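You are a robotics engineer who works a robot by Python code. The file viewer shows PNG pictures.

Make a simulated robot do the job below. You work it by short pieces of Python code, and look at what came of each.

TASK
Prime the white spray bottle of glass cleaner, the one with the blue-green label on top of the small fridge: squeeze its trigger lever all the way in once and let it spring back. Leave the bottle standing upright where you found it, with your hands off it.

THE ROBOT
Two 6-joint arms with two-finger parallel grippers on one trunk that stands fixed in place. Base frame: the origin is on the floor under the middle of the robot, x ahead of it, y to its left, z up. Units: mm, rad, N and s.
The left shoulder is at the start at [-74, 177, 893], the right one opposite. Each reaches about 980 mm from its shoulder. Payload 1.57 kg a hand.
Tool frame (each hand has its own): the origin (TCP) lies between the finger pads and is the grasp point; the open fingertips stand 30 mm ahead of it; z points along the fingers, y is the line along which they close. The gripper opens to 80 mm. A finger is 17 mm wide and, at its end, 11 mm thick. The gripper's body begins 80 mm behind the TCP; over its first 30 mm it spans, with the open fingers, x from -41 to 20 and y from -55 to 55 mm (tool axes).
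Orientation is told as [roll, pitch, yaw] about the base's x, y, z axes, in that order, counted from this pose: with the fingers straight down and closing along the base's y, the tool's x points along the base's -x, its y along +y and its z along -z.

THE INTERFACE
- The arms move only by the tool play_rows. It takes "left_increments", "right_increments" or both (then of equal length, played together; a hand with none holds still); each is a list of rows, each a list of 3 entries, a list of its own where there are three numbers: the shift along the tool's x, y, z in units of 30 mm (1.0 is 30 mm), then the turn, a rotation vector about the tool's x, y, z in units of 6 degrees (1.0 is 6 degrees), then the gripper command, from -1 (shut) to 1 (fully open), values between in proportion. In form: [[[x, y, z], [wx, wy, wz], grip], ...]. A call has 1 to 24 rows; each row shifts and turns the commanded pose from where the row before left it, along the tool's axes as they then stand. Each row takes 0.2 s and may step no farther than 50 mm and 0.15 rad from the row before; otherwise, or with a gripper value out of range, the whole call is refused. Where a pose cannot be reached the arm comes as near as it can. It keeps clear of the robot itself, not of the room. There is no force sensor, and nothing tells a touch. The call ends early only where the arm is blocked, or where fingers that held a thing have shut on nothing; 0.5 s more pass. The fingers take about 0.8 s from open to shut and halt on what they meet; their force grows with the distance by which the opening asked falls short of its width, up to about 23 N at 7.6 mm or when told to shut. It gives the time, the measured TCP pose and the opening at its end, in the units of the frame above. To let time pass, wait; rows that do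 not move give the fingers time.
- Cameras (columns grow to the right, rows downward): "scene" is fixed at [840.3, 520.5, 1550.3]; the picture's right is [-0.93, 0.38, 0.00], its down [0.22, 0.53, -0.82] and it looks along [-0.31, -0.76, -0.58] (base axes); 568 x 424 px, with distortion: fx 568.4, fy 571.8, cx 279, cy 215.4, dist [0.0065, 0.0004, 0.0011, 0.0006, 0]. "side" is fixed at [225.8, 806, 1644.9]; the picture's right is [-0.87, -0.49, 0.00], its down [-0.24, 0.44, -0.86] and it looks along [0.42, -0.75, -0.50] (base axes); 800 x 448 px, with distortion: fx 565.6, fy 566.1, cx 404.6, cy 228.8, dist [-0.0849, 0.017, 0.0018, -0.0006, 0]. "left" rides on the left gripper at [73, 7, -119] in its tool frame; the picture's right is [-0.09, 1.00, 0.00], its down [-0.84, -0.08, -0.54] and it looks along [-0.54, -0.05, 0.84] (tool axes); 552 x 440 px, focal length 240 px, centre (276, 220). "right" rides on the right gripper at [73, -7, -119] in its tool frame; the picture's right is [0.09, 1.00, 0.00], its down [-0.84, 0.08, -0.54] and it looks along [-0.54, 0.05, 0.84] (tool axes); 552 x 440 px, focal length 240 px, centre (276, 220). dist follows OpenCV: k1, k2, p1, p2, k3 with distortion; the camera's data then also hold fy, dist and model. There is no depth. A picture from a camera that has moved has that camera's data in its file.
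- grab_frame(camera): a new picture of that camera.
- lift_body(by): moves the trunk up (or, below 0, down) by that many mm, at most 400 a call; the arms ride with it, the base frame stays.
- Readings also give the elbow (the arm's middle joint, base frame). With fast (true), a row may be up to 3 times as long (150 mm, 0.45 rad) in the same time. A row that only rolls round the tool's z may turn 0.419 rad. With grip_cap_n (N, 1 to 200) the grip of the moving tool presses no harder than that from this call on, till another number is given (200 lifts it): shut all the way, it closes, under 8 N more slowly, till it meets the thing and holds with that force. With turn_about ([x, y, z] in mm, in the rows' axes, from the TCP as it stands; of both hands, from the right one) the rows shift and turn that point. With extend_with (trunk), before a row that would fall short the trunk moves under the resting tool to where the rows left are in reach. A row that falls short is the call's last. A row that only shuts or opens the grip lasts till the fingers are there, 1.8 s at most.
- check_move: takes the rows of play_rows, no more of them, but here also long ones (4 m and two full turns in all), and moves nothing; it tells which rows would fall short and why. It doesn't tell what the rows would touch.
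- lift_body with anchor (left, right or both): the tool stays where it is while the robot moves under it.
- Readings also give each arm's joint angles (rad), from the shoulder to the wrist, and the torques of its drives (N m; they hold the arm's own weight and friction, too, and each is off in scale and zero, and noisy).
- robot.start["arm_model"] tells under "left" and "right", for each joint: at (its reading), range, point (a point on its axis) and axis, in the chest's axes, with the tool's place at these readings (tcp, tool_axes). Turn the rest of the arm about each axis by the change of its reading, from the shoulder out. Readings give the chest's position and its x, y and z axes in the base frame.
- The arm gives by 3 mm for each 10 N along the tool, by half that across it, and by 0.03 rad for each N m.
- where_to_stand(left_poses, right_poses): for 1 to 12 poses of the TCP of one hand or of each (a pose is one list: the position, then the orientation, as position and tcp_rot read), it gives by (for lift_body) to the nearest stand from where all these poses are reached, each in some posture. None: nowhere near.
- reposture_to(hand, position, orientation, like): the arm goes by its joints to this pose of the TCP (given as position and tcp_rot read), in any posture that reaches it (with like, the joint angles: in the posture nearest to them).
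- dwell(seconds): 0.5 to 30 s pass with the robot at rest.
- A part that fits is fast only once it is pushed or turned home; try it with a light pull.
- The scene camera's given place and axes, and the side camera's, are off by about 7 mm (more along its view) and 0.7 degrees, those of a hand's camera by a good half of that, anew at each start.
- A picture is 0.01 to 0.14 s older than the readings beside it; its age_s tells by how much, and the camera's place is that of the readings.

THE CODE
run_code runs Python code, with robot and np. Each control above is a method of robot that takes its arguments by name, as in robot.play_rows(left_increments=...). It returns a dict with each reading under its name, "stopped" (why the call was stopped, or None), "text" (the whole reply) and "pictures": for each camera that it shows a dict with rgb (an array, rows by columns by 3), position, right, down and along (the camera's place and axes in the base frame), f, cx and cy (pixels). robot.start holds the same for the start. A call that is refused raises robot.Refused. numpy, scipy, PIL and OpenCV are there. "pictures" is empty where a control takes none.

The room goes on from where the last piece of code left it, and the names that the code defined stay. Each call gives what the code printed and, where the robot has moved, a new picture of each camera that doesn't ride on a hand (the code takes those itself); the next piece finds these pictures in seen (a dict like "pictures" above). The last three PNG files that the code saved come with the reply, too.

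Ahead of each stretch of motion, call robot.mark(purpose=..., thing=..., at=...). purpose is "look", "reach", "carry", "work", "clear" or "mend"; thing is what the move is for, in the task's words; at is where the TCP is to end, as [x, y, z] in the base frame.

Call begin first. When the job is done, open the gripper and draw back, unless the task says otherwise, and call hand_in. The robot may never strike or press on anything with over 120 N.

Request:
begin()

```text
The code runs in /workdir/runs/start0.
clock: 0.0
left_position: [444.6, 182.2, 1147.0]
left_tcp_rot: [-0.001, 0.001, 0.0]
left_finger_gap: 79.9
left_joint angles: [0.014, 0.325, 0.0, 0.723, 0.002, 1.381, -0.014]
left_joint torques: [0.4, -18.98, -0.19, -7.95, 0.12, 0.34, 0.16]
left_elbow: [94.4, 178.8, 1195.4]
right_position: [471.6, -267.9, 1125.8]
right_tcp_rot: [0.0, -0.001, 0.0]
right_finger_gap: 80.3
right_joint angles: [0.201, 0.468, 0.0, 0.7, 0.038, 1.384, -0.204]
right_joint torques: [-0.02, -18.34, 0.69, -8.64, 0.08, 0.06, 0.04]
right_elbow: [130.1, -210.3, 1165.3]
trunk travel left (down, up): [-175.0, 153.0]
chest position: [-103.1, -0.3, 899.7]
chest axes: [[0.9819, -0.0004, -0.1896], [0.0004, 1.0, 0.0], [0.1896, -0.0001, 0.9819]]
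at 0 s; pictures: scene, side
```

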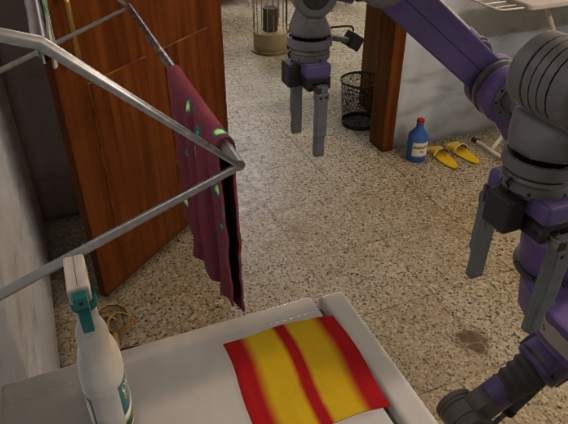

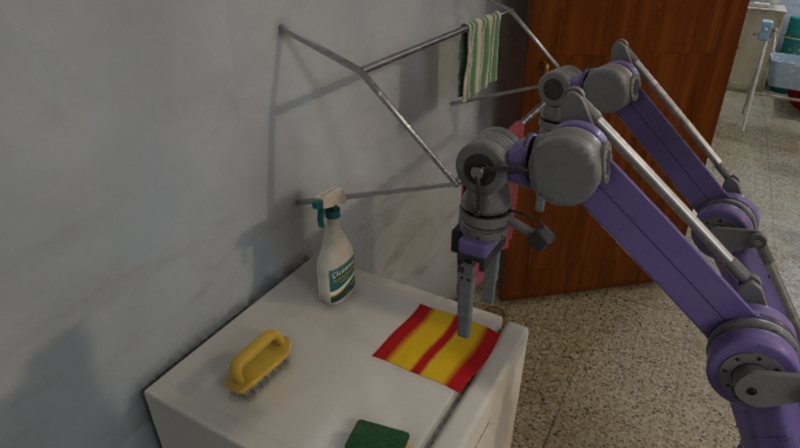

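```python
from PIL import Image
import cv2, json
print(robot.start.keys())
print(robot.start['arm_model'])
P={}
for c in ['scene','side','left','right']:
    r=robot.grab_frame(camera=c)
    P[c]=r['pictures'][c]
    print(c,{k:v for k,v in P[c].items() if k!='rgb'})
def crop(p,box,s,name):
    im=Image.fromarray(p['rgb']).crop(box); im=im.resize((im.width*s,im.height*s),Image.BICUBIC); im.save(name)
crop(P['scene'],(30,240,170,424),6,'a.png')
crop(P['side'],(285,175,385,315),7,'b.png')
Image.fromarray(np.hstack([P['left']['rgb'],P['right']['rgb']])).save('c.png')
```

```text
dict_keys(['stopped', 'text', 'clock', 'left_position', 'left_tcp_rot', 'left_finger_gap', 'left_joint angles', 'left_joint torques', 'left_elbow', 'right_position', 'right_tcp_rot', 'right_finger_gap', 'right_joint angles', 'right_joint torques', 'right_elbow', 'trunk travel left (down, up)', 'chest position', 'chest axes', 'pictures', 'arm_model'])
{'left': {'at': [0.01379, 0.32463, 0.0, 0.72257, 0.00262, 1.38003, -0.01449], 'range': [[-2.25147, 2.25147], [-0.90757, 1.46608], [0.0, 0.0], [0.48869, 2.9147], [-2.86234, 2.86234], [-2.00713, 2.00713], [-3.00197, 3.00197]], 'point': [[30.0, 176.6, -161.9], [30.0, 176.6, 0.0], [62.8, 177.0, 97.6], [139.4, 178.1, 325.3], [348.9, 181.0, 562.9], [448.9, 182.4, 562.9], [461.3, 182.4, 499.1]], 'axis': [[0.0, 0.0, 1.0], [0.0, 0.0, 0.0], [0.0, 0.0, 0.0], [0.0, 0.0, 0.0], [-0.9999, -0.0138, 0.0], [-0.0138, 0.9999, -0.0026], [-0.1897, -0.0001, 0.9819]], 'slides': [False, False, False, False, False, False, False], 'tcp': [490.7, 182.4, 346.9], 'tool_axes': [[-0.9819, 0.0004, -0.1897], [0.0004, 1.0, 0.0001], [0.1897, 0.0001, -0.9819]]}, 'right': {'at': [0.20106, 0.46845, 0.0, 0.69988, 0.03857, 1.38352, -0.20438], 'range': [[-2.25147, 2.25147], [-0.90757, 1.46608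], [0.0, 0.0], [0.48869, 2.9147], [-2.86234, 2.86234], [-2.00713, 2.00713], [-3.00197, 3.00197]], 'point': [[30.0, -176.6, -161.9], [30.0, -176.6, 0.0], [75.5, -185.8, 91.9], [181.8, -207.5, 306.2], [381.8, -248.3, 548.6], [479.7, -268.3, 548.6], [492.1, -268.3, 484.7]], 'axis': [[0.0, 0.0, -1.0], [0.0, 0.0, 0.0], [0.0, 0.0, 0.0], [0.0, 0.0, 0.0], [0.9798, -0.1998, 0.0], [0.1996, 0.9791, 0.0386], [0.19, 0.0, -0.9818]], 'slides': [False, False, False, False, False, False, False], 'tcp': [521.5, -268.3, 332.6], 'tool_axes': [[-0.9818, 0.0004, -0.19], [0.0004, 1.0, 0.0001], [0.19, 0.0, -0.9818]]}}
scene {'position': array([ 840.3,  520.5, 1550.3]), 'right': array([-0.9251,  0.3797,  0.    ]), 'down': array([ 0.2191,  0.5337, -0.8168]), 'along': array([-0.3102, -0.7556, -0.5769]), 'f': 568.4, 'cx': 279.0, 'cy': 215.4, 'fy': 571.8, 'dist': array([0.0065, 0.0004, 0.0011, 0.0006, 0.    ]), 'model': 'radial', 'age_s': 0.097}
side {'position': array([ 225.8,  806. , 1644.9]), 'right': array([-0.8733, -0.4872,  0.    ]), 'down': array([-0.245 ,  0.4392, -0.8643]), 'along': array([ 0.4211, -0.7548, -0.5029]), 'f': 565.6, 'cx': 404.6, 'cy': 228.8, 'fy': 566.1, 'dist': array([-0.0849,  0.017 ,  0.0018, -0.0006,  0.    ]), 'model': 'radial', 'age_s': 0.119}
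left {'position': array([ 371.1,  189.1, 1265.8]), 'right': array([9.160e-02, 9.958e-01, 7.000e-04]), 'down': array([ 0.8371, -0.0773,  0.5416]), 'along': array([ 0.5393, -0.0491, -0.8406]), 'f': 239.5, 'cx': 276.0, 'cy': 220.0, 'age_s': 0.109}
right {'position': array([ 396.4, -274.8, 1245. ]), 'right': array([-9.120e-02,  9.958e-01, -1.000e-04]), 'down': array([0.8366, 0.0767, 0.5425]), 'along': array([ 0.5403,  0.0494, -0.8401]), 'f': 239.5, 'cx': 276.0, 'cy': 220.0, 'age_s': 0.101}
at 0 s; pictures: a.png, b.png, c.png
```

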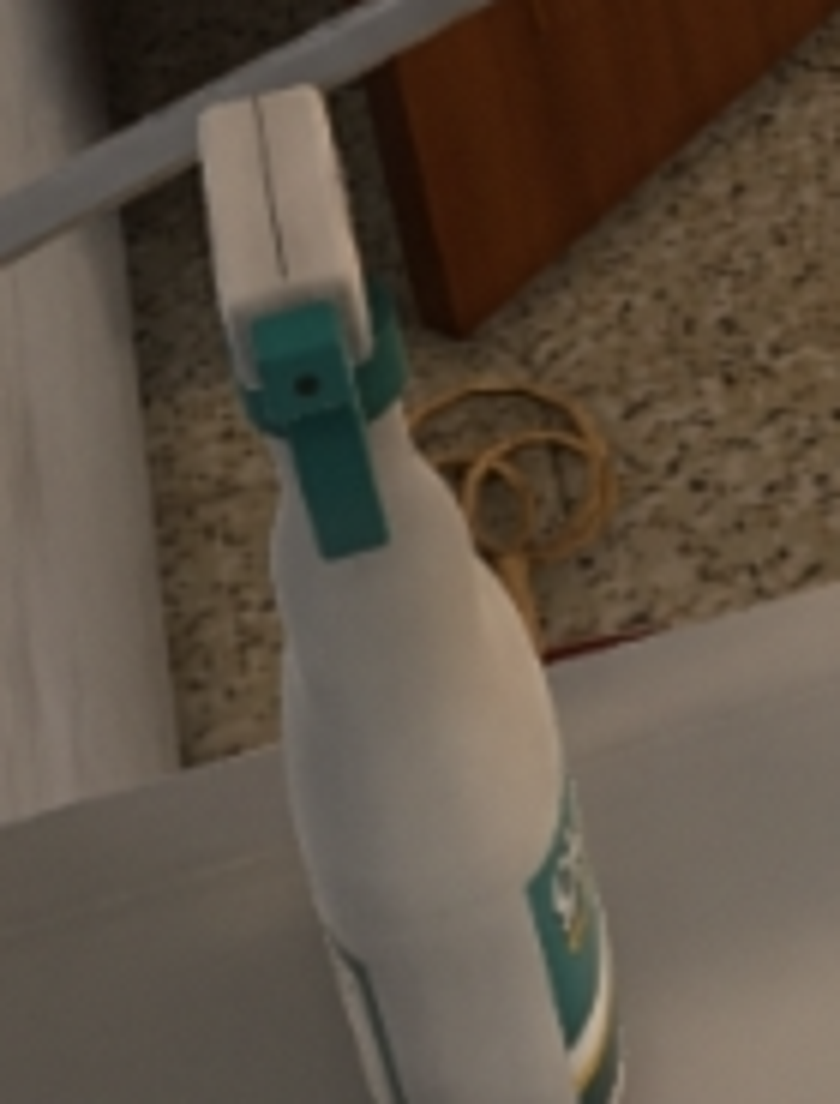

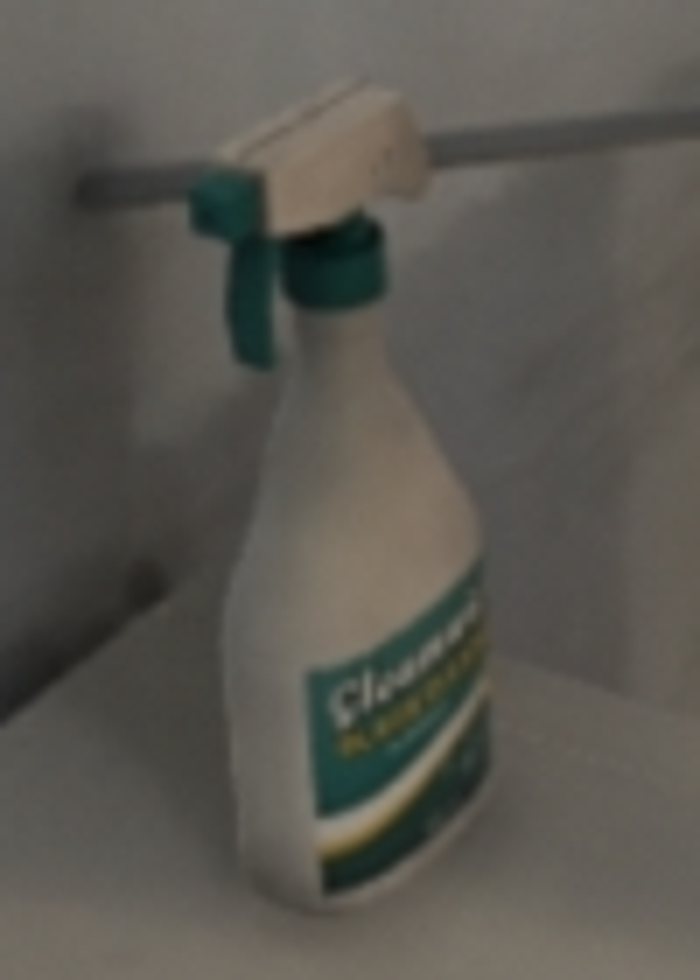

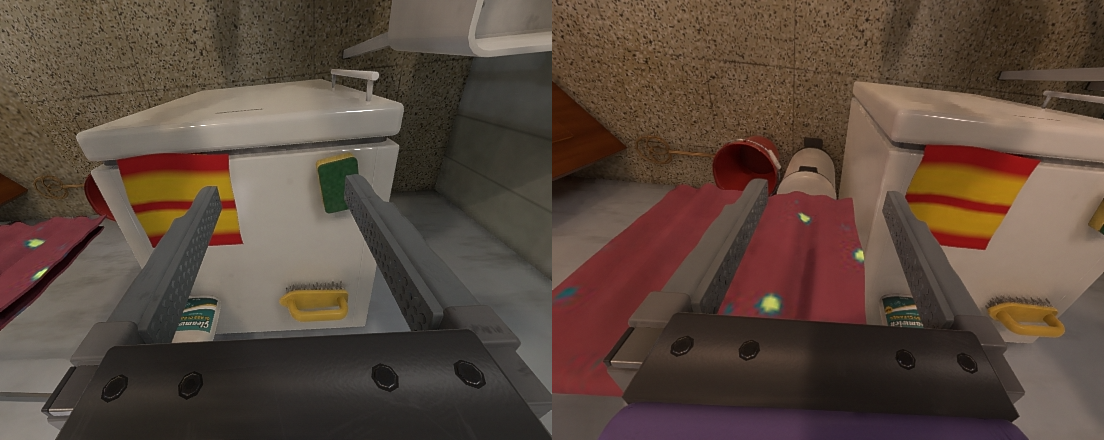

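```python
def ray(p,u,v):
    K=np.array([[p['f'],0,p['cx']],[0,p.get('fy',p['f']),p['cy']],[0,0,1.]])
    d=np.array(p.get('dist',np.zeros(5)),float)
    x,y=cv2.undistortPoints(np.array([[[u,v]]],float),K,d)[0,0]
    r=x*np.array(p['right'])+y*np.array(p['down'])+np.array(p['along'])
    return np.array(p['position'],float),r/np.linalg.norm(r)
def proj(p,X):
    X=np.atleast_2d(np.array(X,float))-p['position']
    C=np.stack([X@p['right'],X@p['down'],X@p['along']],1)
    K=np.array([[p['f'],0,p['cx']],[0,p.get('fy',p['f']),p['cy']],[0,0,1.]])
    d=np.array(p.get('dist',np.zeros(5)),float)
    return cv2.projectPoints(C,np.zeros(3),np.zeros(3),K,d)[0][:,0]
def tri(*obs):
    A=np.zeros((3,3));b=np.zeros(3);rs=[]
    for p,u,v in obs:
        o,d=ray(p,u,v);M=np.eye(3)-np.outer(d,d);A+=M;b+=M@o;rs.append((o,M))
    X=np.linalg.solve(A,b)
    return X.round(1),[round(float(np.linalg.norm(M@(X-o))),1) for o,M in rs]
def onz(p,u,v,z):
    o,d=ray(p,u,v);return (o+d*(z-o[2])/d[2]).round(1)
S=lambda x,y:(P['scene'],30+x/6,240+y/6)
D=lambda x,y:(P['side'],285+x/7,175+y/7)
print('nozzle',tri(S(307,385),D(203,215)))
print('lever tip',tri(S(355,553),D(255,367)))
print('head top front',tri(S(287,285),D(235,157)))
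print('head top back',tri(S(255,95),D(365,82)))
print('collar',tri(S(325,370),D(335,265)))
print('rack corner',tri((P['scene'],241,165),(P['side'],458,183)))
print('cloth corner',tri((P['scene'],224,344),(P['side'],420,304),(P['left'],153,247)))
print('cloth corner2',tri((P['scene'],333,315),(P['side'],500,332),(P['left'],118,158),(P['right'],926-552,145)))
print('cloth corner3',tri((P['scene'],389,405),(P['side'],461,392),(P['left'],229,155),(P['right'],1041-552,159)))
print('cloth corner4',tri((P['side'],373,355),(P['left'],243,244),(P['right'],986-552,250)))
print('rack up',tri((P['scene'],43,43),(P['side'],362,71)))
for c in ['scene','side']:
    im=Image.fromarray(P[c]['rgb']);im.resize((im.width*2,im.height*2),Image.BICUBIC).save(c+'.png')
```

```text
nozzle (array([ 868.1,   25.7, 1118.9]), [0.7, 0.7])
lever tip (array([ 868.6,    8. , 1059.4]), [1.2, 1.2])
head top front (array([ 867.7,   10. , 1130. ]), [1.1, 1.1])
head top back (array([ 867.7,  -53.9, 1126.2]), [1.4, 1.4])
collar (array([ 866.9,  -30.8, 1074.3]), [2.4, 2.4])
rack corner (array([ 629.2, -133.2, 1155.4]), [3.2, 3.2])
cloth corner (array([ 685.1, -104.3,  852.6]), [6.6, 7.9, 8.4])
cloth corner2 (array([ 490.2, -101.4,  847.1]), [7.8, 10.5, 7.6, 3.0])
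cloth corner3 (array([496.9,  96.8, 849.9]), [5.1, 5.6, 2.7, 1.7])
cloth corner4 (array([695.4,  88.7, 851.6]), [3.3, 3.0, 1.5])
rack up (array([ 845. , -129.7, 1353. ]), [2.7, 2.7])
at 0 s; pictures: scene.png, side.png
```

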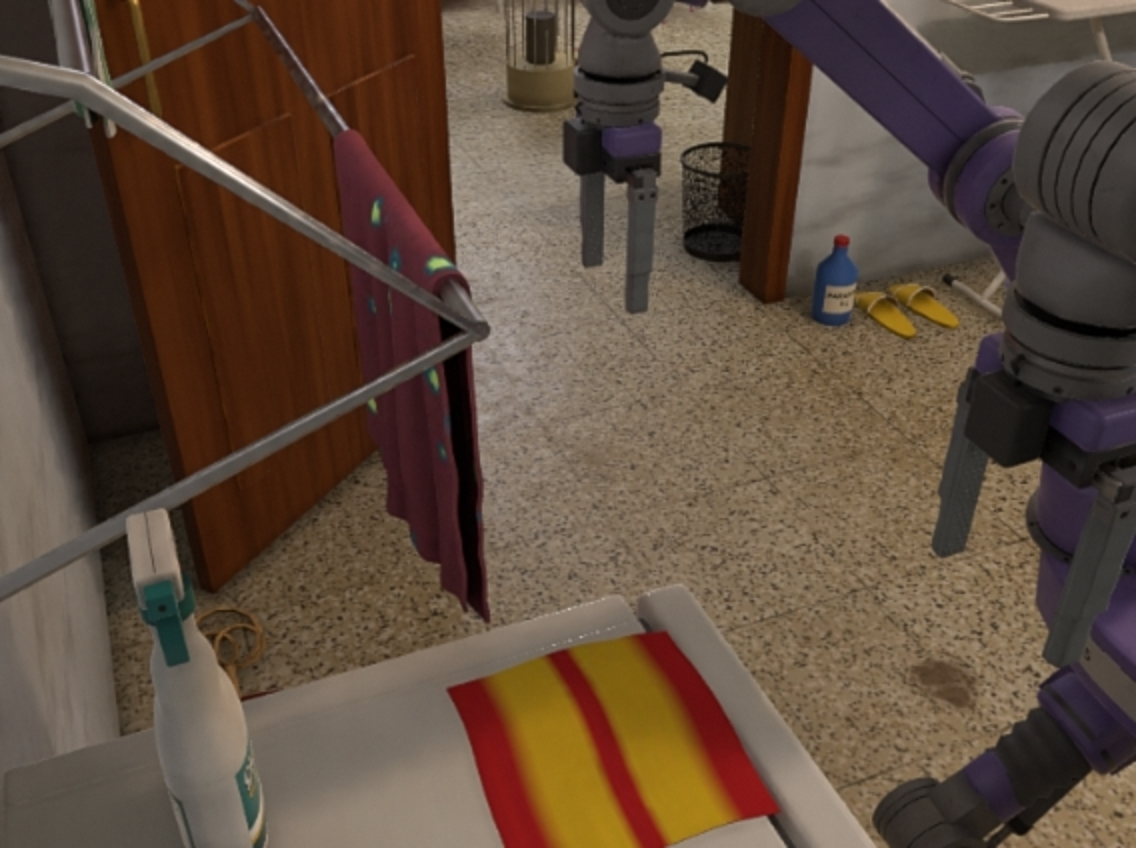

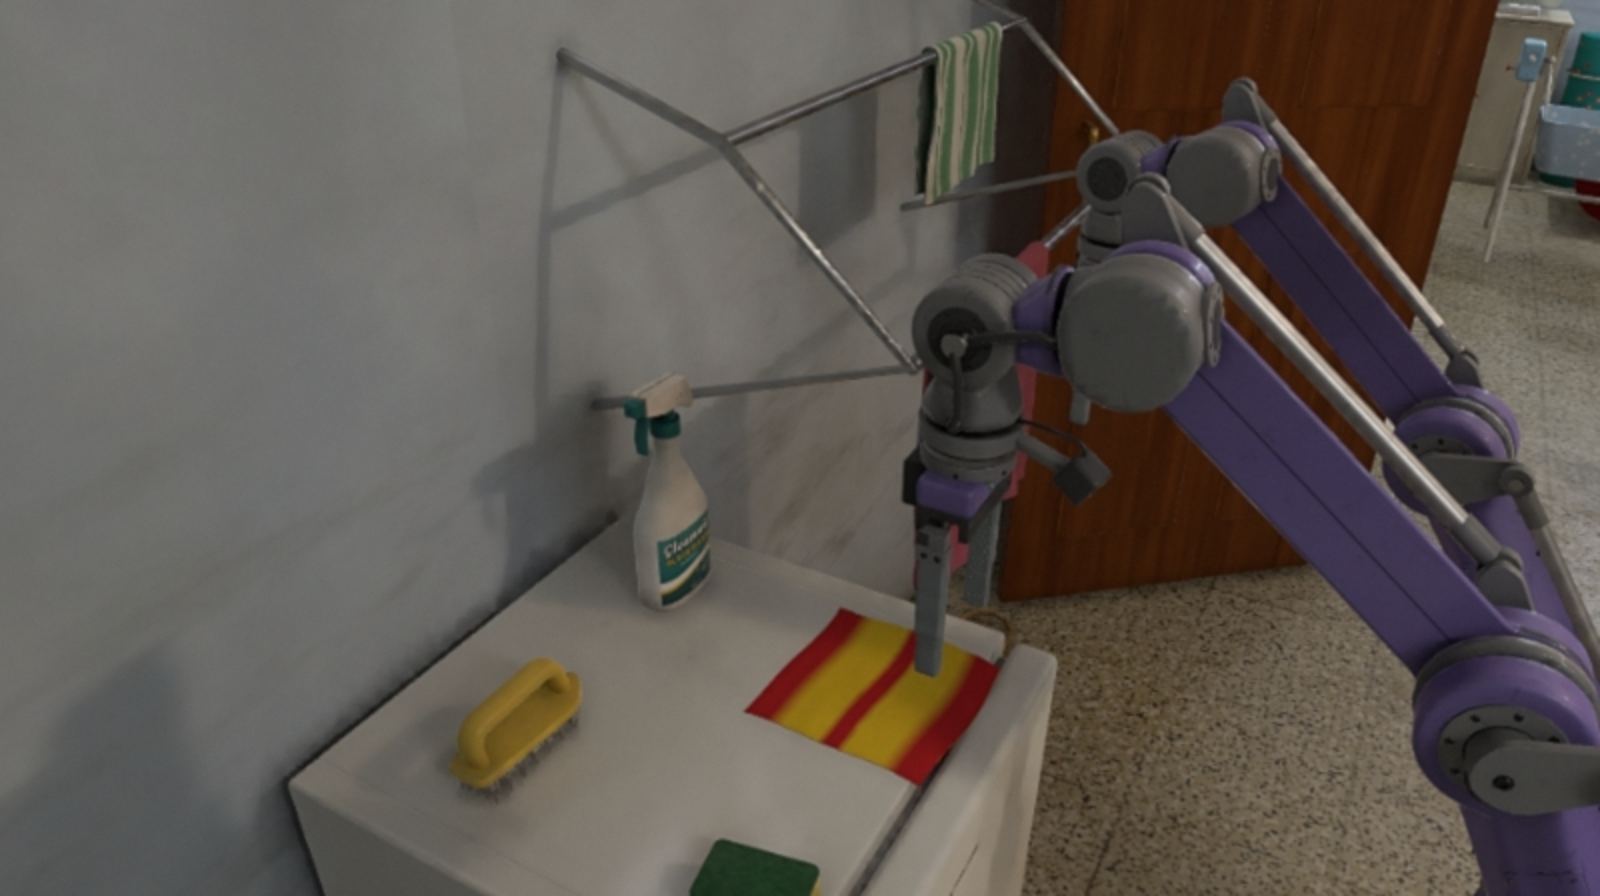

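```python
from scipy.spatial.transform import Rotation as Ro, Slerp
R0=np.diag([-1.,1,-1])
def Rm(rpy): return Ro.from_euler('xyz',rpy).as_matrix()@R0
def rows_from(p0,Ra,poses):
    rows=[];p=np.array(p0,float);R=Ra
    for q,Q,g in poses:
        d=R.T@(np.array(q)-p)/30; w=Ro.from_matrix(R.T@Q).as_rotvec()/np.radians(6)
        rows.append([d.tolist(),w.tolist(),float(g)]);p=np.array(q,float);R=Q
    return rows
st=robot.start
for pit in [-90,-80,-70,-60]:
    print(pit,robot.where_to_stand(left_poses=[[865,-17,1065,0,np.radians(pit),0]])['text'])
    rows=rows_from(st['left_position'],Rm(st['left_tcp_rot']),[([740,-15,1070],Rm([0,np.radians(pit),0]),1),([865,-17,1065],Rm([0,np.radians(pit),0]),1)])
    print(robot.check_move(left_increments=rows)['text'])
# rack lower bar, wall
def ony(p,u,v,y):
    o,d=ray(p,u,v);return (o+d*(y-o[1])/d[1]).round(1)
def onx(p,u,v,x):
    o,d=ray(p,u,v);return (o+d*(x-o[0])/d[0]).round(1)
print(ony(P['side'],297,202,-131),ony(P['side'],281,27,-131))
print(onz(P['side'],146,392,850),onz(P['side'],312,258,850),onz(P['side'],528,328,850))
print('finger tips', [proj(P[c],[[444.6,182.2+45,1117],[444.6,182.2-45,1117],[471.6,-267.9+45,1095.8],[471.6,-267.9-45,1095.8]])*2 for c in ['scene','side']])
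```

```text
-90 by: None
left hand would fall short: row 2 (row 2: the arm is stretched; short by 14.0 mm and 0.0 rad; the last pose is in reach with the trunk moved by 150.0 mm; with extend_with the robot looks for a place from which the rows are in reach)
-80 by: None
left hand would fall short: row 2 (row 2: the arm is stretched; short by 31.0 mm and 0.0 rad; the last pose is in reach with the trunk moved by 150.0 mm; with extend_with the robot looks for a place from which the rows are in reach)
-70 by: None
left hand would fall short: row 2 (row 2: the arm is stretched; short by 58.0 mm and 0.0 rad; the last pose is in reach with the trunk moved by 100.0 mm; with extend_with the robot looks for a place from which the rows are in reach)
-60 by: None
left hand would fall short: row 2 (row 2: the arm is stretched; short by 89.0 mm and 0.0 rad; the last pose is in reach with the trunk moved by 150.0 mm; with extend_with the robot looks for a place from which the rows are in reach)
[1048.5 -131.  1011.1] [1044.  -131.  1424.5]
[1020.7  388.7  850. ] [1026.8 -140.9  850. ] [ 451.7 -145.7  850. ]
finger tips [array([[1046.46396625,  644.5589759 ],
       [ 937.10187072,  539.2809383 ],
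       [ 629.26590989,  301.27000805],
       [ 585.85064703,  255.46558694]]), array([[ 938.15624163,  668.50512382],
       [ 985.37808001,  600.22647095],
       [1087.9823264 ,  421.18934971],
       [1112.38549656,  386.98922343]])]
at 0 s; pictures: scene, side
```

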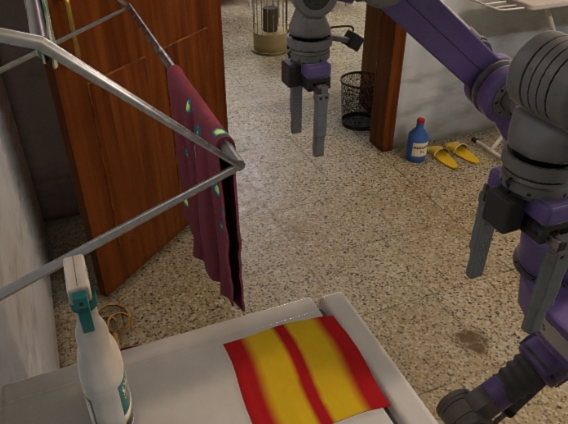

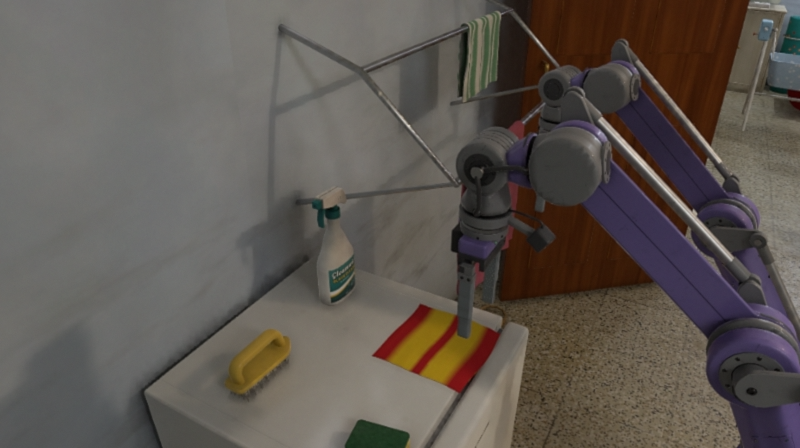

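```python
for pit in [-90,-95]:
  for x in [820,835,845,852,858,865,875,885,900]:
    rows=rows_from(st['left_position'],Rm(st['left_tcp_rot']),[([740,-15,1070],Rm([0,np.radians(pit),0]),1),([x,-17,1065],Rm([0,np.radians(pit),0]),1)])
    print(pit,x,robot.where_to_stand(left_poses=[[x,-17,1065,0,np.radians(pit),0]])['text'],'|',robot.check_move(left_increments=rows)['text'][:230])
```

```text
-90 820 by: 100.0 | every row is in reach
-90 835 by: 100.0 | every row is in reach
-90 845 by: 100.0 | every row is in reach
-90 852 by: 100.0 | every row is in reach
-90 858 by: None | left hand would fall short: row 2 (row 2: the arm is stretched; short by 7.0 mm and 0.0 rad; the last pose is in reach with the trunk moved by 150.0 mm; with extend_with the robot looks for a place from which the rows are in reach
-90 865 by: None | left hand would fall short: row 2 (row 2: the arm is stretched; short by 14.0 mm and 0.0 rad; the last pose is in reach with the trunk moved by 150.0 mm; with extend_with the robot looks for a place from which the rows are in reac
-90 875 by: None | left hand would fall short: row 2 (row 2: the arm is stretched; short by 23.0 mm and 0.0 rad; the last pose is in reach with the trunk moved by 150.0 mm; with extend_with the robot looks for a place from which the rows are in reac
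-90 885 by: None | left hand would fall short: row 2 (row 2: the arm is stretched; short by 34.0 mm and 0.0 rad; the last pose is in reach with the trunk moved by 100.0 mm; with extend_with the robot looks for a place from which the rows are in reac
-90 900 by: None | left hand would fall short: row 2 (row 2: the arm is stretched; short by 49.0 mm and 0.0 rad; the last pose is in reach with the trunk moved by 150.0 mm; with extend_with the robot looks for a place from which the rows are in reac
-95 820 by: 100.0 | every row is in reach
-95 835 by: 100.0 | every row is in reach
-95 845 by: 100.0 | every row is in reach
-95 852 by: 100.0 | every row is in reach
-95 858 by: None | every row is in reach
-95 865 by: None | left hand would fall short: row 2 (row 2: the arm is stretched; short by 8.0 mm and 0.0 rad; the last pose is in reach with the trunk moved by 150.0 mm; with extend_with the robot looks for a place from which the rows are in reach
-95 875 by: None | left hand would fall short: row 2 (row 2: the arm is stretched; short by 18.0 mm and 0.0 rad; the last pose is in reach with the trunk moved by 150.0 mm; with extend_with the robot looks for a place from which the rows are in reac
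-95 885 by: None | left hand would fall short: row 2 (row 2: the arm is stretched; short by 28.0 mm and 0.0 rad; the last pose is in reach with the trunk moved by 100.0 mm; with extend_with the robot looks for a place from which the rows are in reac
-95 900 by: None | left hand would fall short: row 2 (row 2: the arm is stretched; short by 43.0 mm and 0.0 rad; the last pose is in reach with the trunk moved by 150.0 mm; with extend_with the robot looks for a place from which the rows are in reac
at 0 s; pictures: scene, side
```

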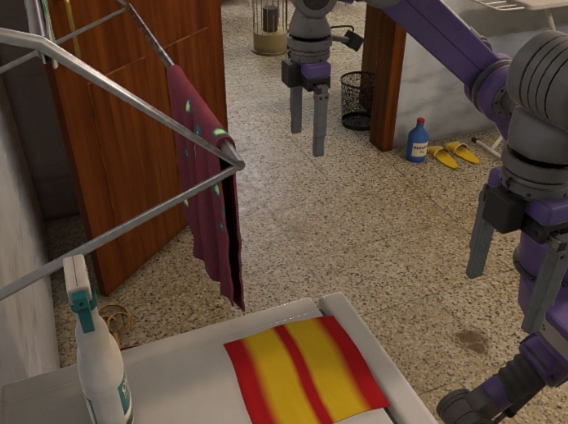

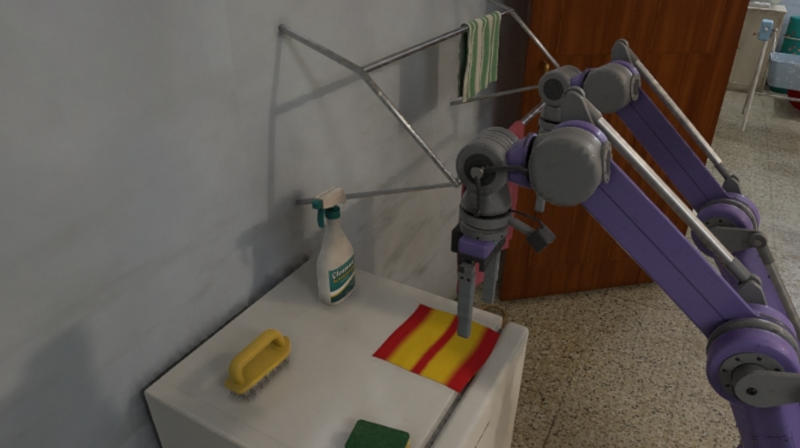

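```python
def show(r):
    print({k:r[k] for k in ['stopped','clock','left_position','left_tcp_rot','left_finger_gap','left_joint angles','left_joint torques','right_position','chest position','trunk travel left (down, up)'] if k in r})
pre=np.array([770,-17,1066.])
robot.mark(purpose='reach',thing='trigger lever of the white spray bottle',at=pre.tolist())
r=robot.lift_body(by=120,anchor='both');show(r)
Rg=Rm([0,-np.pi/2,0])
def path(p0,Ra,p1,Rb,n,g0,g1):
    sl=Slerp([0,1],Ro.from_matrix([Ra,Rb]));out=[]
    for i in range(1,n+1):
        t=i/n;s=t*t*(3-2*t)
        out.append((np.array(p0)+(np.array(p1)-np.array(p0))*s,sl(s).as_matrix(),g0+(g1-g0)*s))
    return out
p0=np.array(r['left_position']);Ra=Rm(r['left_tcp_rot'])
rows=rows_from(p0,Ra,path(p0,Ra,pre,Rg,17,1,1))
c=robot.check_move(left_increments=rows);print(c['text'])
if 'every row is in reach' in c['text'] and r['stopped'] is None:
    r=robot.play_rows(left_increments=rows);show(r)
    Q={c:robot.grab_frame(camera=c)['pictures'][c] for c in ['left','scene','side']}
    im=Image.fromarray(Q['left']['rgb']);im.resize((im.width*2,im.height*2),Image.BICUBIC).save('a.png')
```

```text
{'stopped': None, 'clock': 2.5, 'left_position': [444.3, 182.5, 1145.4], 'left_tcp_rot': [-0.001, 0.003, 0.0], 'left_finger_gap': 79.9, 'left_joint angles': [0.014, 0.093, 0.0, 1.363, 0.002, 1.45, -0.014], 'left_joint torques': [0.52, -14.99, 0.32, -9.62, 0.16, 0.34, 0.18], 'right_position': [471.9, -268.2, 1126.1], 'chest position': [-73.0, -0.1, 1017.8], 'trunk travel left (down, up)': [-295.0, 33.0]}
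every row is in reach
{'stopped': None, 'clock': 6.2, 'left_position': [768.8, -16.9, 1067.2], 'left_tcp_rot': [-1.915, -1.568, 1.914], 'left_finger_gap': 79.9, 'left_joint angles': [-0.319, 0.723, 0.0, 2.005, -1.943, 0.342, 1.925], 'left_joint torques': [-0.61, -25.55, 0.03, -9.19, -0.21, 0.74, 0.24], 'right_position': [471.5, -268.3, 1125.7], 'chest position': [-73.3, -0.1, 1017.8], 'trunk travel left (down, up)': [-295.0, 33.0]}
at 6 s; pictures: scene, side, a.png
```

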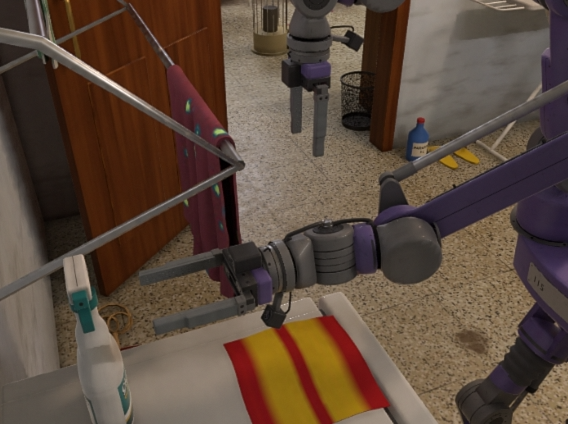

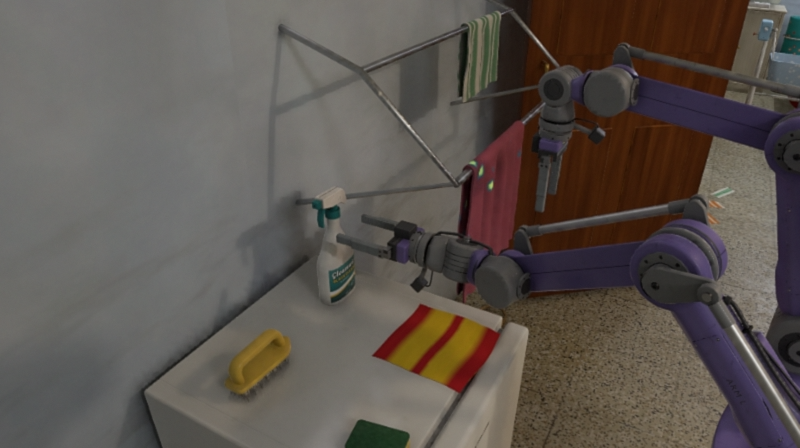

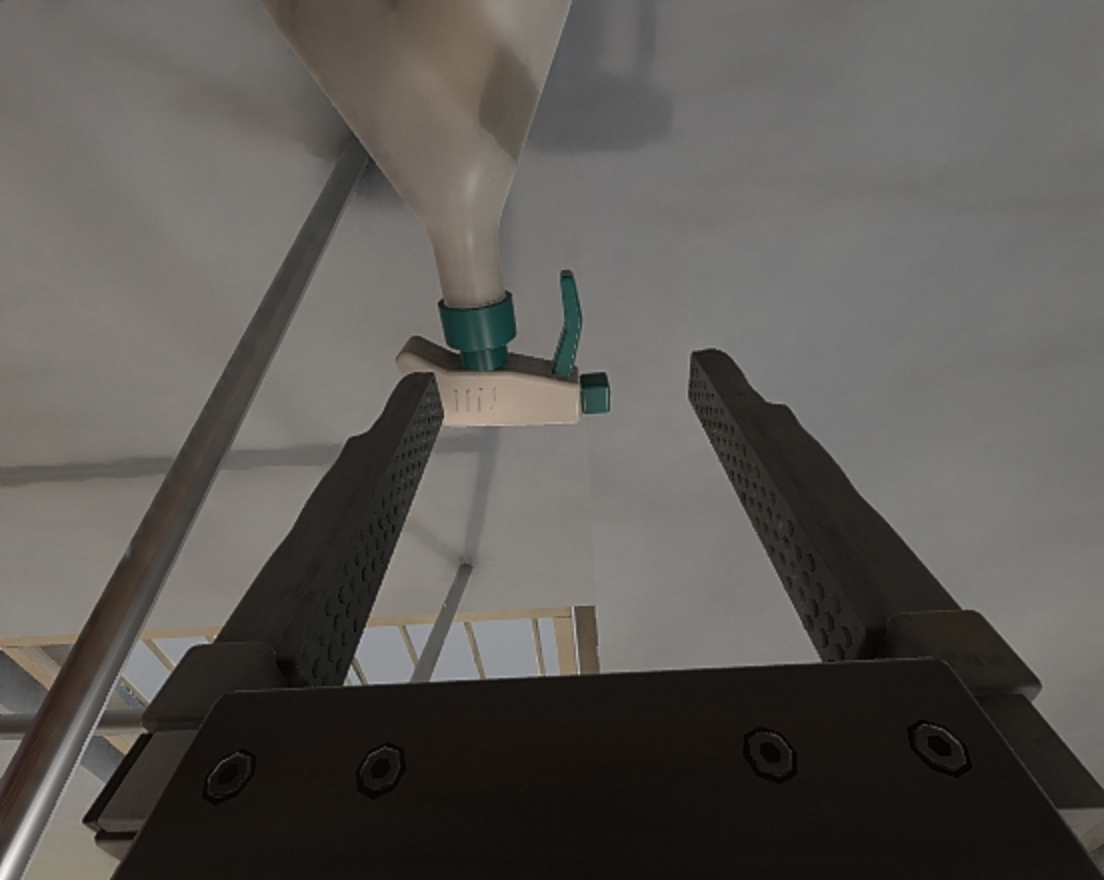

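```python
def avg(c,n=4):
    ps=[robot.grab_frame(camera=c)['pictures'][c] for _ in range(n)]
    p=dict(ps[-1]);p['rgb']=np.mean([q['rgb'] for q in ps],0).astype(np.uint8);return p
def crop(p,box,s,name,gam=0.7):
    a=(255*(p['rgb']/255.)**gam).astype(np.uint8)
    im=Image.fromarray(a).crop(box); im=im.resize((im.width*s,im.height*s),Image.BICUBIC); im.save(name)
crop(Q['left'],(185,90,385,225),6,'a.png')
crop(Q['scene'],(50,245,200,350),8,'b.png')
crop(Q['side'],(300,180,400,260),11,'c.png')
print({k:v for k,v in Q['left'].items() if k!='rgb'})
pc=np.array(r['left_position']);Rc=Rm(r['left_tcp_rot']);print(Rc.round(4))
for y in [40,-40,51,-51]:
  for x in [8.5,-8.5]:
    X=pc+Rc@[x,y,30]
    print(x,y,X.round(1),((proj(Q['left'],X)[0]-[185,90])*6).round(),((proj(Q['scene'],X)[0]-[50,245])*8).round(),((proj(Q['side'],X)[0]-[300,180])*11).round())
```

```text
{'position': array([650.7,  -9.9, 994.8]), 'right': array([3.00e-04, 9.96e-01, 8.88e-02]), 'down': array([-0.5448, -0.0743,  0.8352]), 'along': array([ 0.8386, -0.0486,  0.5427]), 'f': 239.5, 'cx': 276.0, 'cy': 220.0, 'age_s': 0.091}
[[ 9.0e-04  1.0e-03  1.0e+00]
 [-2.6e-03  1.0e+00 -1.0e-03]
 [-1.0e+00 -2.6e-03  9.0e-04]]
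8.5 40 [ 798.8   23.  1058.6] [898. 507.] [813. 628.] [494. 661.]
-8.5 40 [ 798.8   23.1 1075.6] [892. 645.] [799. 545.] [489. 580.]
8.5 -40 [ 798.8  -57.  1058.8] [179. 569.] [709. 289.] [732. 469.]
-8.5 -40 [ 798.8  -56.9 1075.8] [212. 700.] [694. 208.] [729. 392.]
8.5 51 [ 798.9   34.  1058.6] [1000.  499.] [829. 680.] [460. 689.]
-8.5 51 [ 798.8   34.1 1075.6] [988. 637.] [814. 597.] [454. 608.]
8.5 -51 [ 798.8  -68.  1058.9] [ 83. 577.] [696. 247.] [763. 445.]
-8.5 -51 [ 798.7  -67.9 1075.9] [121. 707.] [681. 166.] [760. 367.]
at 6 s; pictures: a.png, b.png, c.png
```

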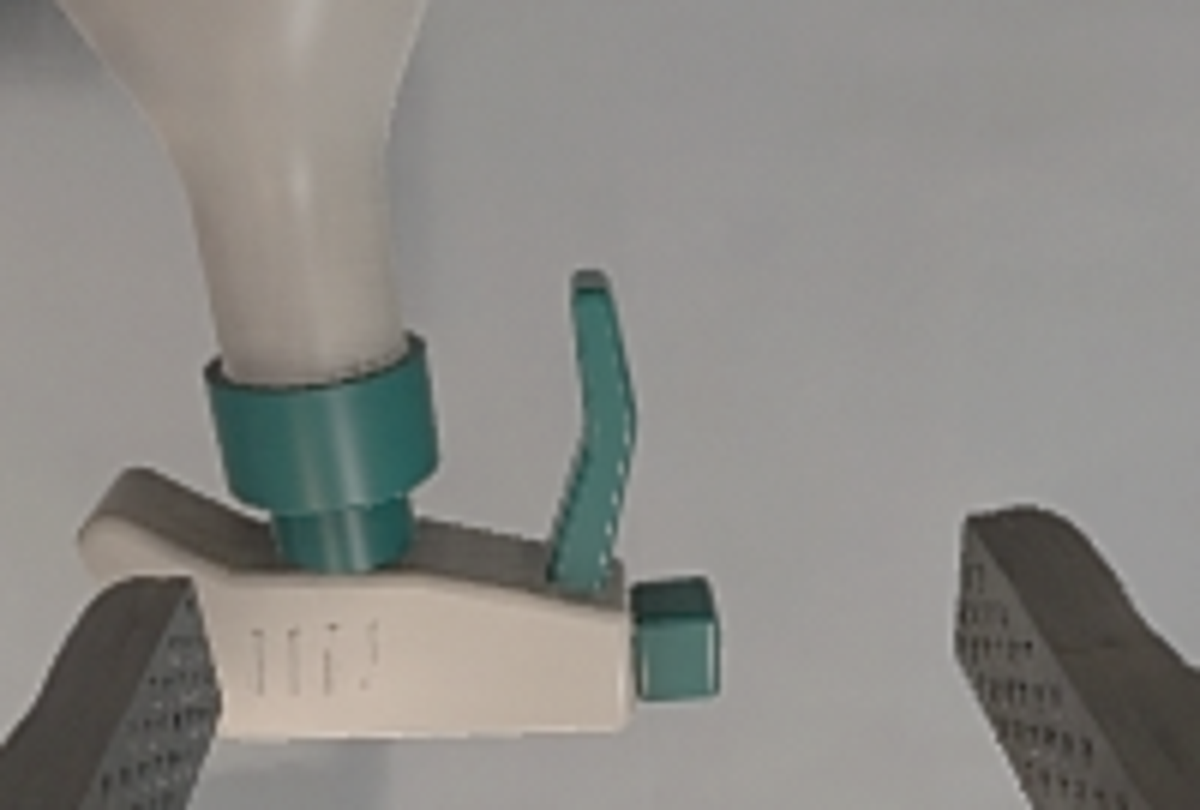

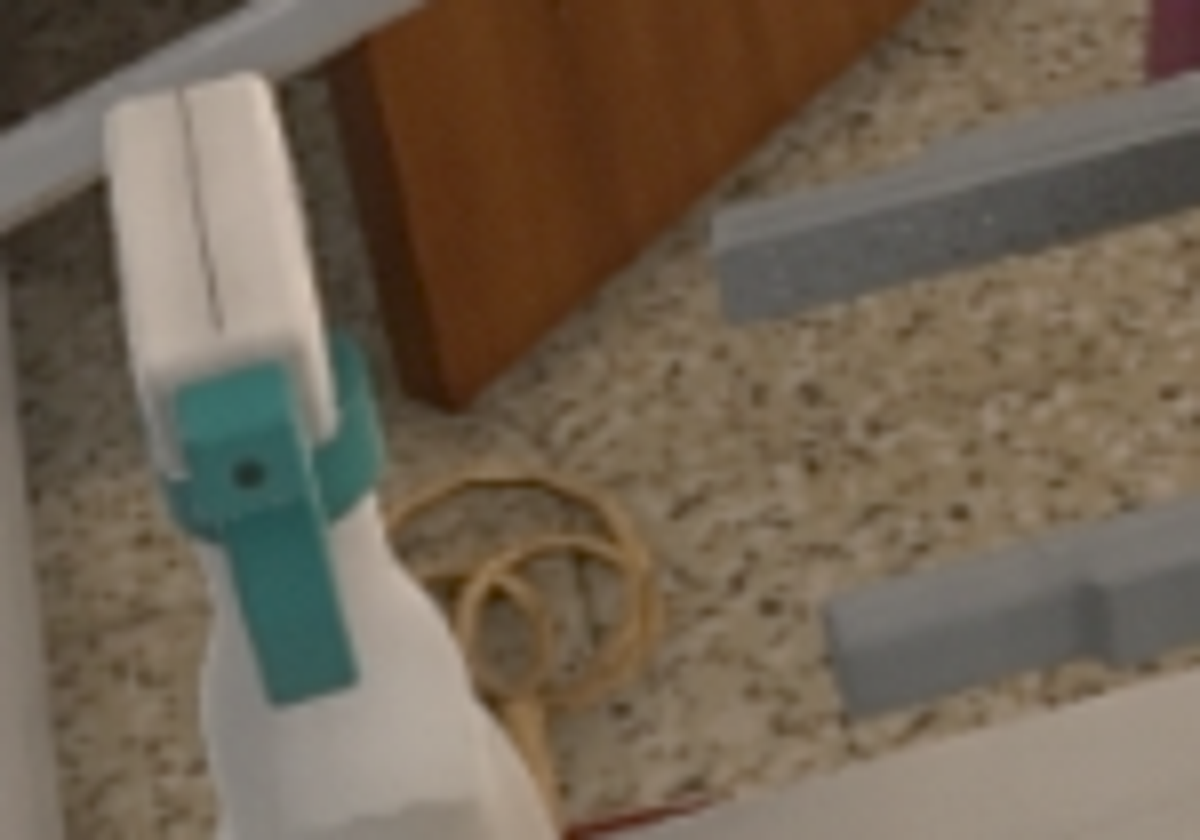

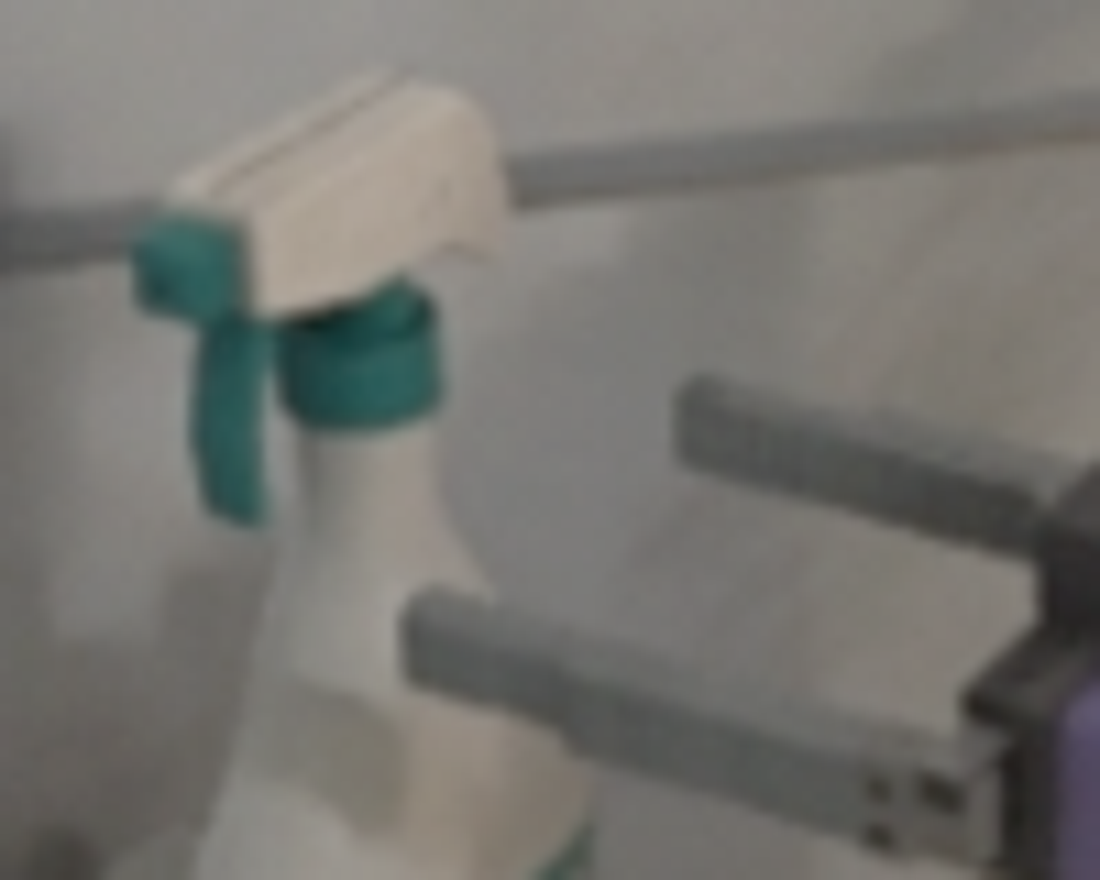

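```python
from scipy.optimize import least_squares
L=lambda x,y:('left',185+x/6,90+y/6)
S=lambda x,y:('scene',50+x/8,245+y/8)
D=lambda x,y:('side',300+x/11,180+y/11)
feat={'tipN':[L(608,287),S(357,682),D(248,527)],'tipF':[L(603,270),S(275,705),D(208,510)],
'nozNT':[L(718,695),S(295,420),D(182,262)],'nozNB':[L(718,620),S(310,500),D(187,322)],'nozFB':[L(708,577),S(203,527),D(138,302)],'nozFT':[S(187,443),D(133,243)],
'nozNTb':[L(640,700),S(285,360),D(228,232)],
'collarB':[L(316,352),D(362,382)],'seamF':[S(222,345),D(205,200)],'seamB':[S(180,88),D(405,78)]}
fing={(1,1):[L(965,517)],(-1,1):[L(955,650),S(822,600),D(430,588)],(1,-1):[L(190,578),S(728,322),D(678,462)],(-1,-1):[L(222,700),S(714,250),D(675,400)]}
cams=['left','scene','side'];names=list(feat)
def adj(p,v):
    q=dict(p);Rr=Ro.from_rotvec(np.radians(v[3:6])).as_matrix()
    q['position']=p['position']+v[:3]
    for k in ['right','down','along']:q[k]=Rr@p[k]
    return q
X0=np.array([tri(*[(Q[c],u,v) for c,u,v in feat[n]])[0] for n in names])
def res(v):
    C={c:adj(Q[c],v[6*i:6*i+6]) for i,c in enumerate(cams)};o=[]
    o+=list(v[:3]/3)+list(v[3:6]/0.3)+list(v[6:9]/5)+list(v[9:12]/0.5)+list(v[12:15]/5)+list(v[15:18]/0.5)
    hw,hg,tz=v[18:21];o+=[(hw-8)/1,(hg-40.5)/1.5,(tz-30)/1]
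    for (a,b),ob in fing.items():
        for c,u,w in ob:o+=list((proj(C[c],pc+Rc@[a*hw,b*hg,tz])[0]-[u,w])/0.7)
    for i,n in enumerate(names):
        for c,u,w in feat[n]:o+=list((proj(C[c],v[21+3*i:24+3*i])[0]-[u,w])/0.7)
    return np.array(o)
s=least_squares(res,np.r_[np.zeros(18),8,40,30,X0.ravel()]);v=s.x
print(v[:18].reshape(3,6).round(2),v[18:21].round(1),np.abs(s.fun).max(),s.cost)
for i,n in enumerate(names):print(n,v[21+3*i:24+3*i].round(1))
C={c:adj(Q[c],v[6*i:6*i+6]) for i,c in enumerate(cams)};vcal=v.copy()
def ortho(p,x,name,y0=-85,y1=45,z0=1020,z1=1145,s=8):
    ys=np.arange(y1,y0,-1/s);zs=np.arange(z1,z0,-1/s);Y,Z=np.meshgrid(ys,zs)
    X=np.stack([np.full(Y.size,x),Y.ravel(),Z.ravel()],1)-p['position']
    d=X@p['along'];u=(p['f']*(X@p['right'])/d+p['cx']-.5).reshape(Y.shape);w=(p['f']*(X@p['down'])/d+p['cy']-.5).reshape(Y.shape)
    a=(255*(p['rgb']/255.)**0.7).astype(np.uint8)
    im=cv2.remap(a,u.astype(np.float32),w.astype(np.float32),cv2.INTER_CUBIC)
    for y in range(-80,y1,10):
        c=int((y1-y)*s);im[::4,c]=(255,255,0);cv2.putText(im,str(y),(c+2,12),0,0.45,(255,255,0))
    for z in range(z0+10,z1,10):
        c=int((z1-z)*s);im[c,::4]=(255,255,0);cv2.putText(im,str(z),(2,c-2),0,0.45,(255,255,0))
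    Image.fromarray(im).save(name)
xm=(v[21]+v[24])/2;print(xm)
ortho(C['left'],xm,'a.png')
```

```text
[[ 5.14 -4.    1.76 -0.3   0.02 -0.24]
 [-0.01 -2.07  4.   -0.23 -0.11  0.02]
 [-2.55 -1.24  1.27 -0.08  0.26 -0.32]] [ 7.8 41.5 29.5] 1.7133495306478992 11.619248237538162
tipN [ 864.8  -10.7 1049.7]
tipF [ 876.3  -11.1 1050. ]
nozNT [ 862.9    4.  1115.9]
nozNB [ 863.5    4.4 1102.2]
nozFB [ 877.8    3.7 1101.5]
nozFT [ 877.3    1.5 1114.4]
nozNTb [ 862.7   -9.1 1115.8]
collarB [ 871.3  -54.8 1057.2]
seamF [ 870.3  -11.7 1119. ]
seamB [ 870.   -76.  1116.9]
870.5829224403947
at 6 s; pictures: a.png
```

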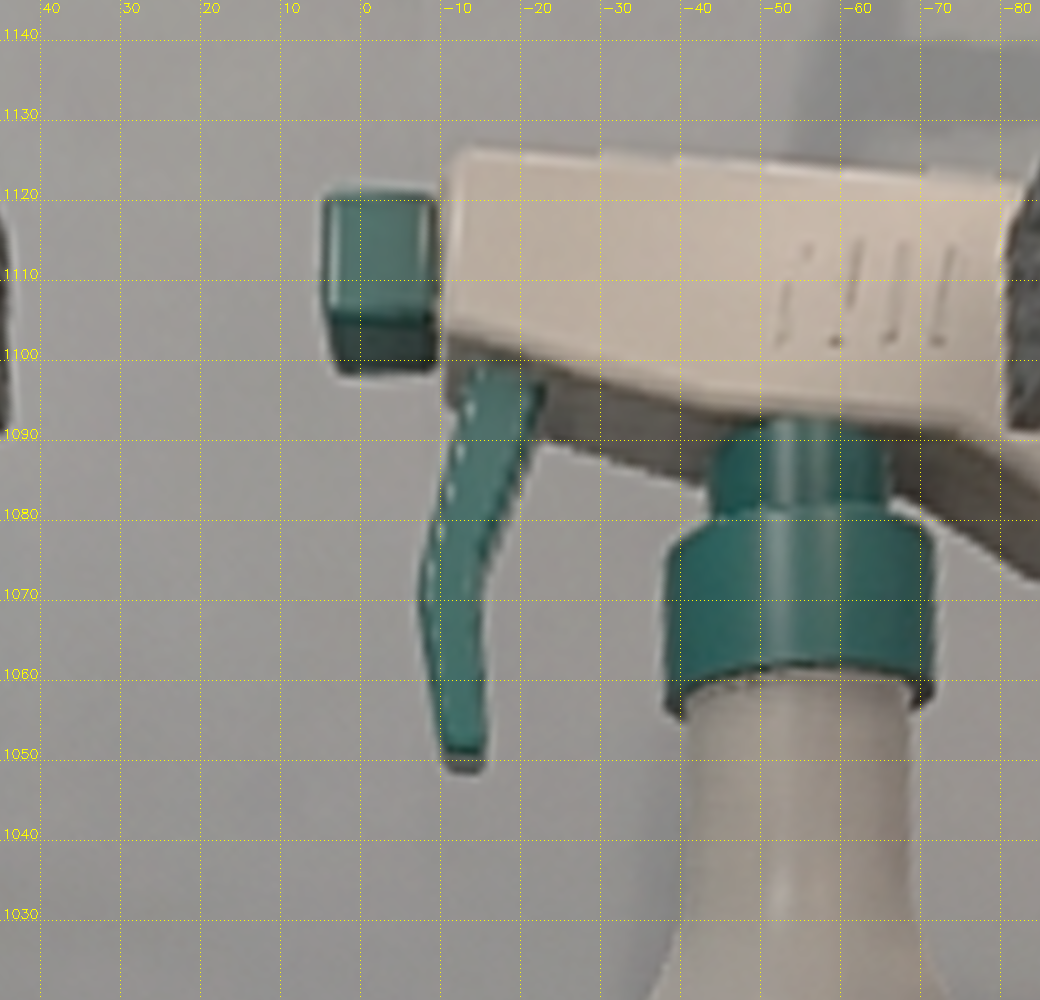

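```python
print('rack corner',tri((C['scene'],241,165),(C['side'],458,183)))
print('tail',onx(C['left'],185+135/6,90+468/6,881),onx(C['left'],185+110/6,90+515/6,860))
robot.mark(purpose='reach',thing='trigger lever of the white spray bottle',at=[868,-40,1053])
p0=np.array(r['left_position']);Ra=Rm(r['left_tcp_rot']);p1=np.array([815,-40,1053.])
ps=path(p0,Ra,p1,Rg,5,1,1)
rows=rows_from(p0,Ra,ps)
print(robot.check_move(left_increments=rows_from(p0,Ra,ps+[([870,-40,1053],Rg,1),([870,-50,1053],Rg,1)]))['text'])
r=robot.play_rows(left_increments=rows);show(r)
def snap():
    return {c:adj(robot.grab_frame(camera=c)['pictures'][c],vcal[6*i:6*i+6]) for i,c in enumerate(cams)}
C2=snap()
ortho(C2['left'],xm,'a.png',y0=-105,y1=25,z0=1010,z1=1135)
crop(C2['scene'],(50,245,200,350),8,'b.png')
crop(C2['side'],(300,180,400,260),11,'c.png')
```

```text
rack corner (array([ 625.1, -152.6, 1150.2]), [1.5, 1.5])
tail [ 881.   -89.2 1076. ] [ 860.   -87.7 1075.6]
every row is in reach
{'stopped': None, 'clock': 7.7, 'left_position': [815.6, -39.8, 1055.2], 'left_tcp_rot': [2.214, -1.563, -2.211], 'left_finger_gap': 79.9, 'left_joint angles': [-0.332, 0.887, 0.0, 1.894, -1.937, 0.356, 1.911], 'left_joint torques': [-0.12, -27.59, 0.15, -9.67, -0.33, 0.62, 0.16], 'right_position': [471.4, -268.3, 1125.8], 'chest position': [-73.4, -0.1, 1017.8], 'trunk travel left (down, up)': [-295.0, 33.0]}
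at 8 s; pictures: scene, side, a.png, b.png, c.png
```

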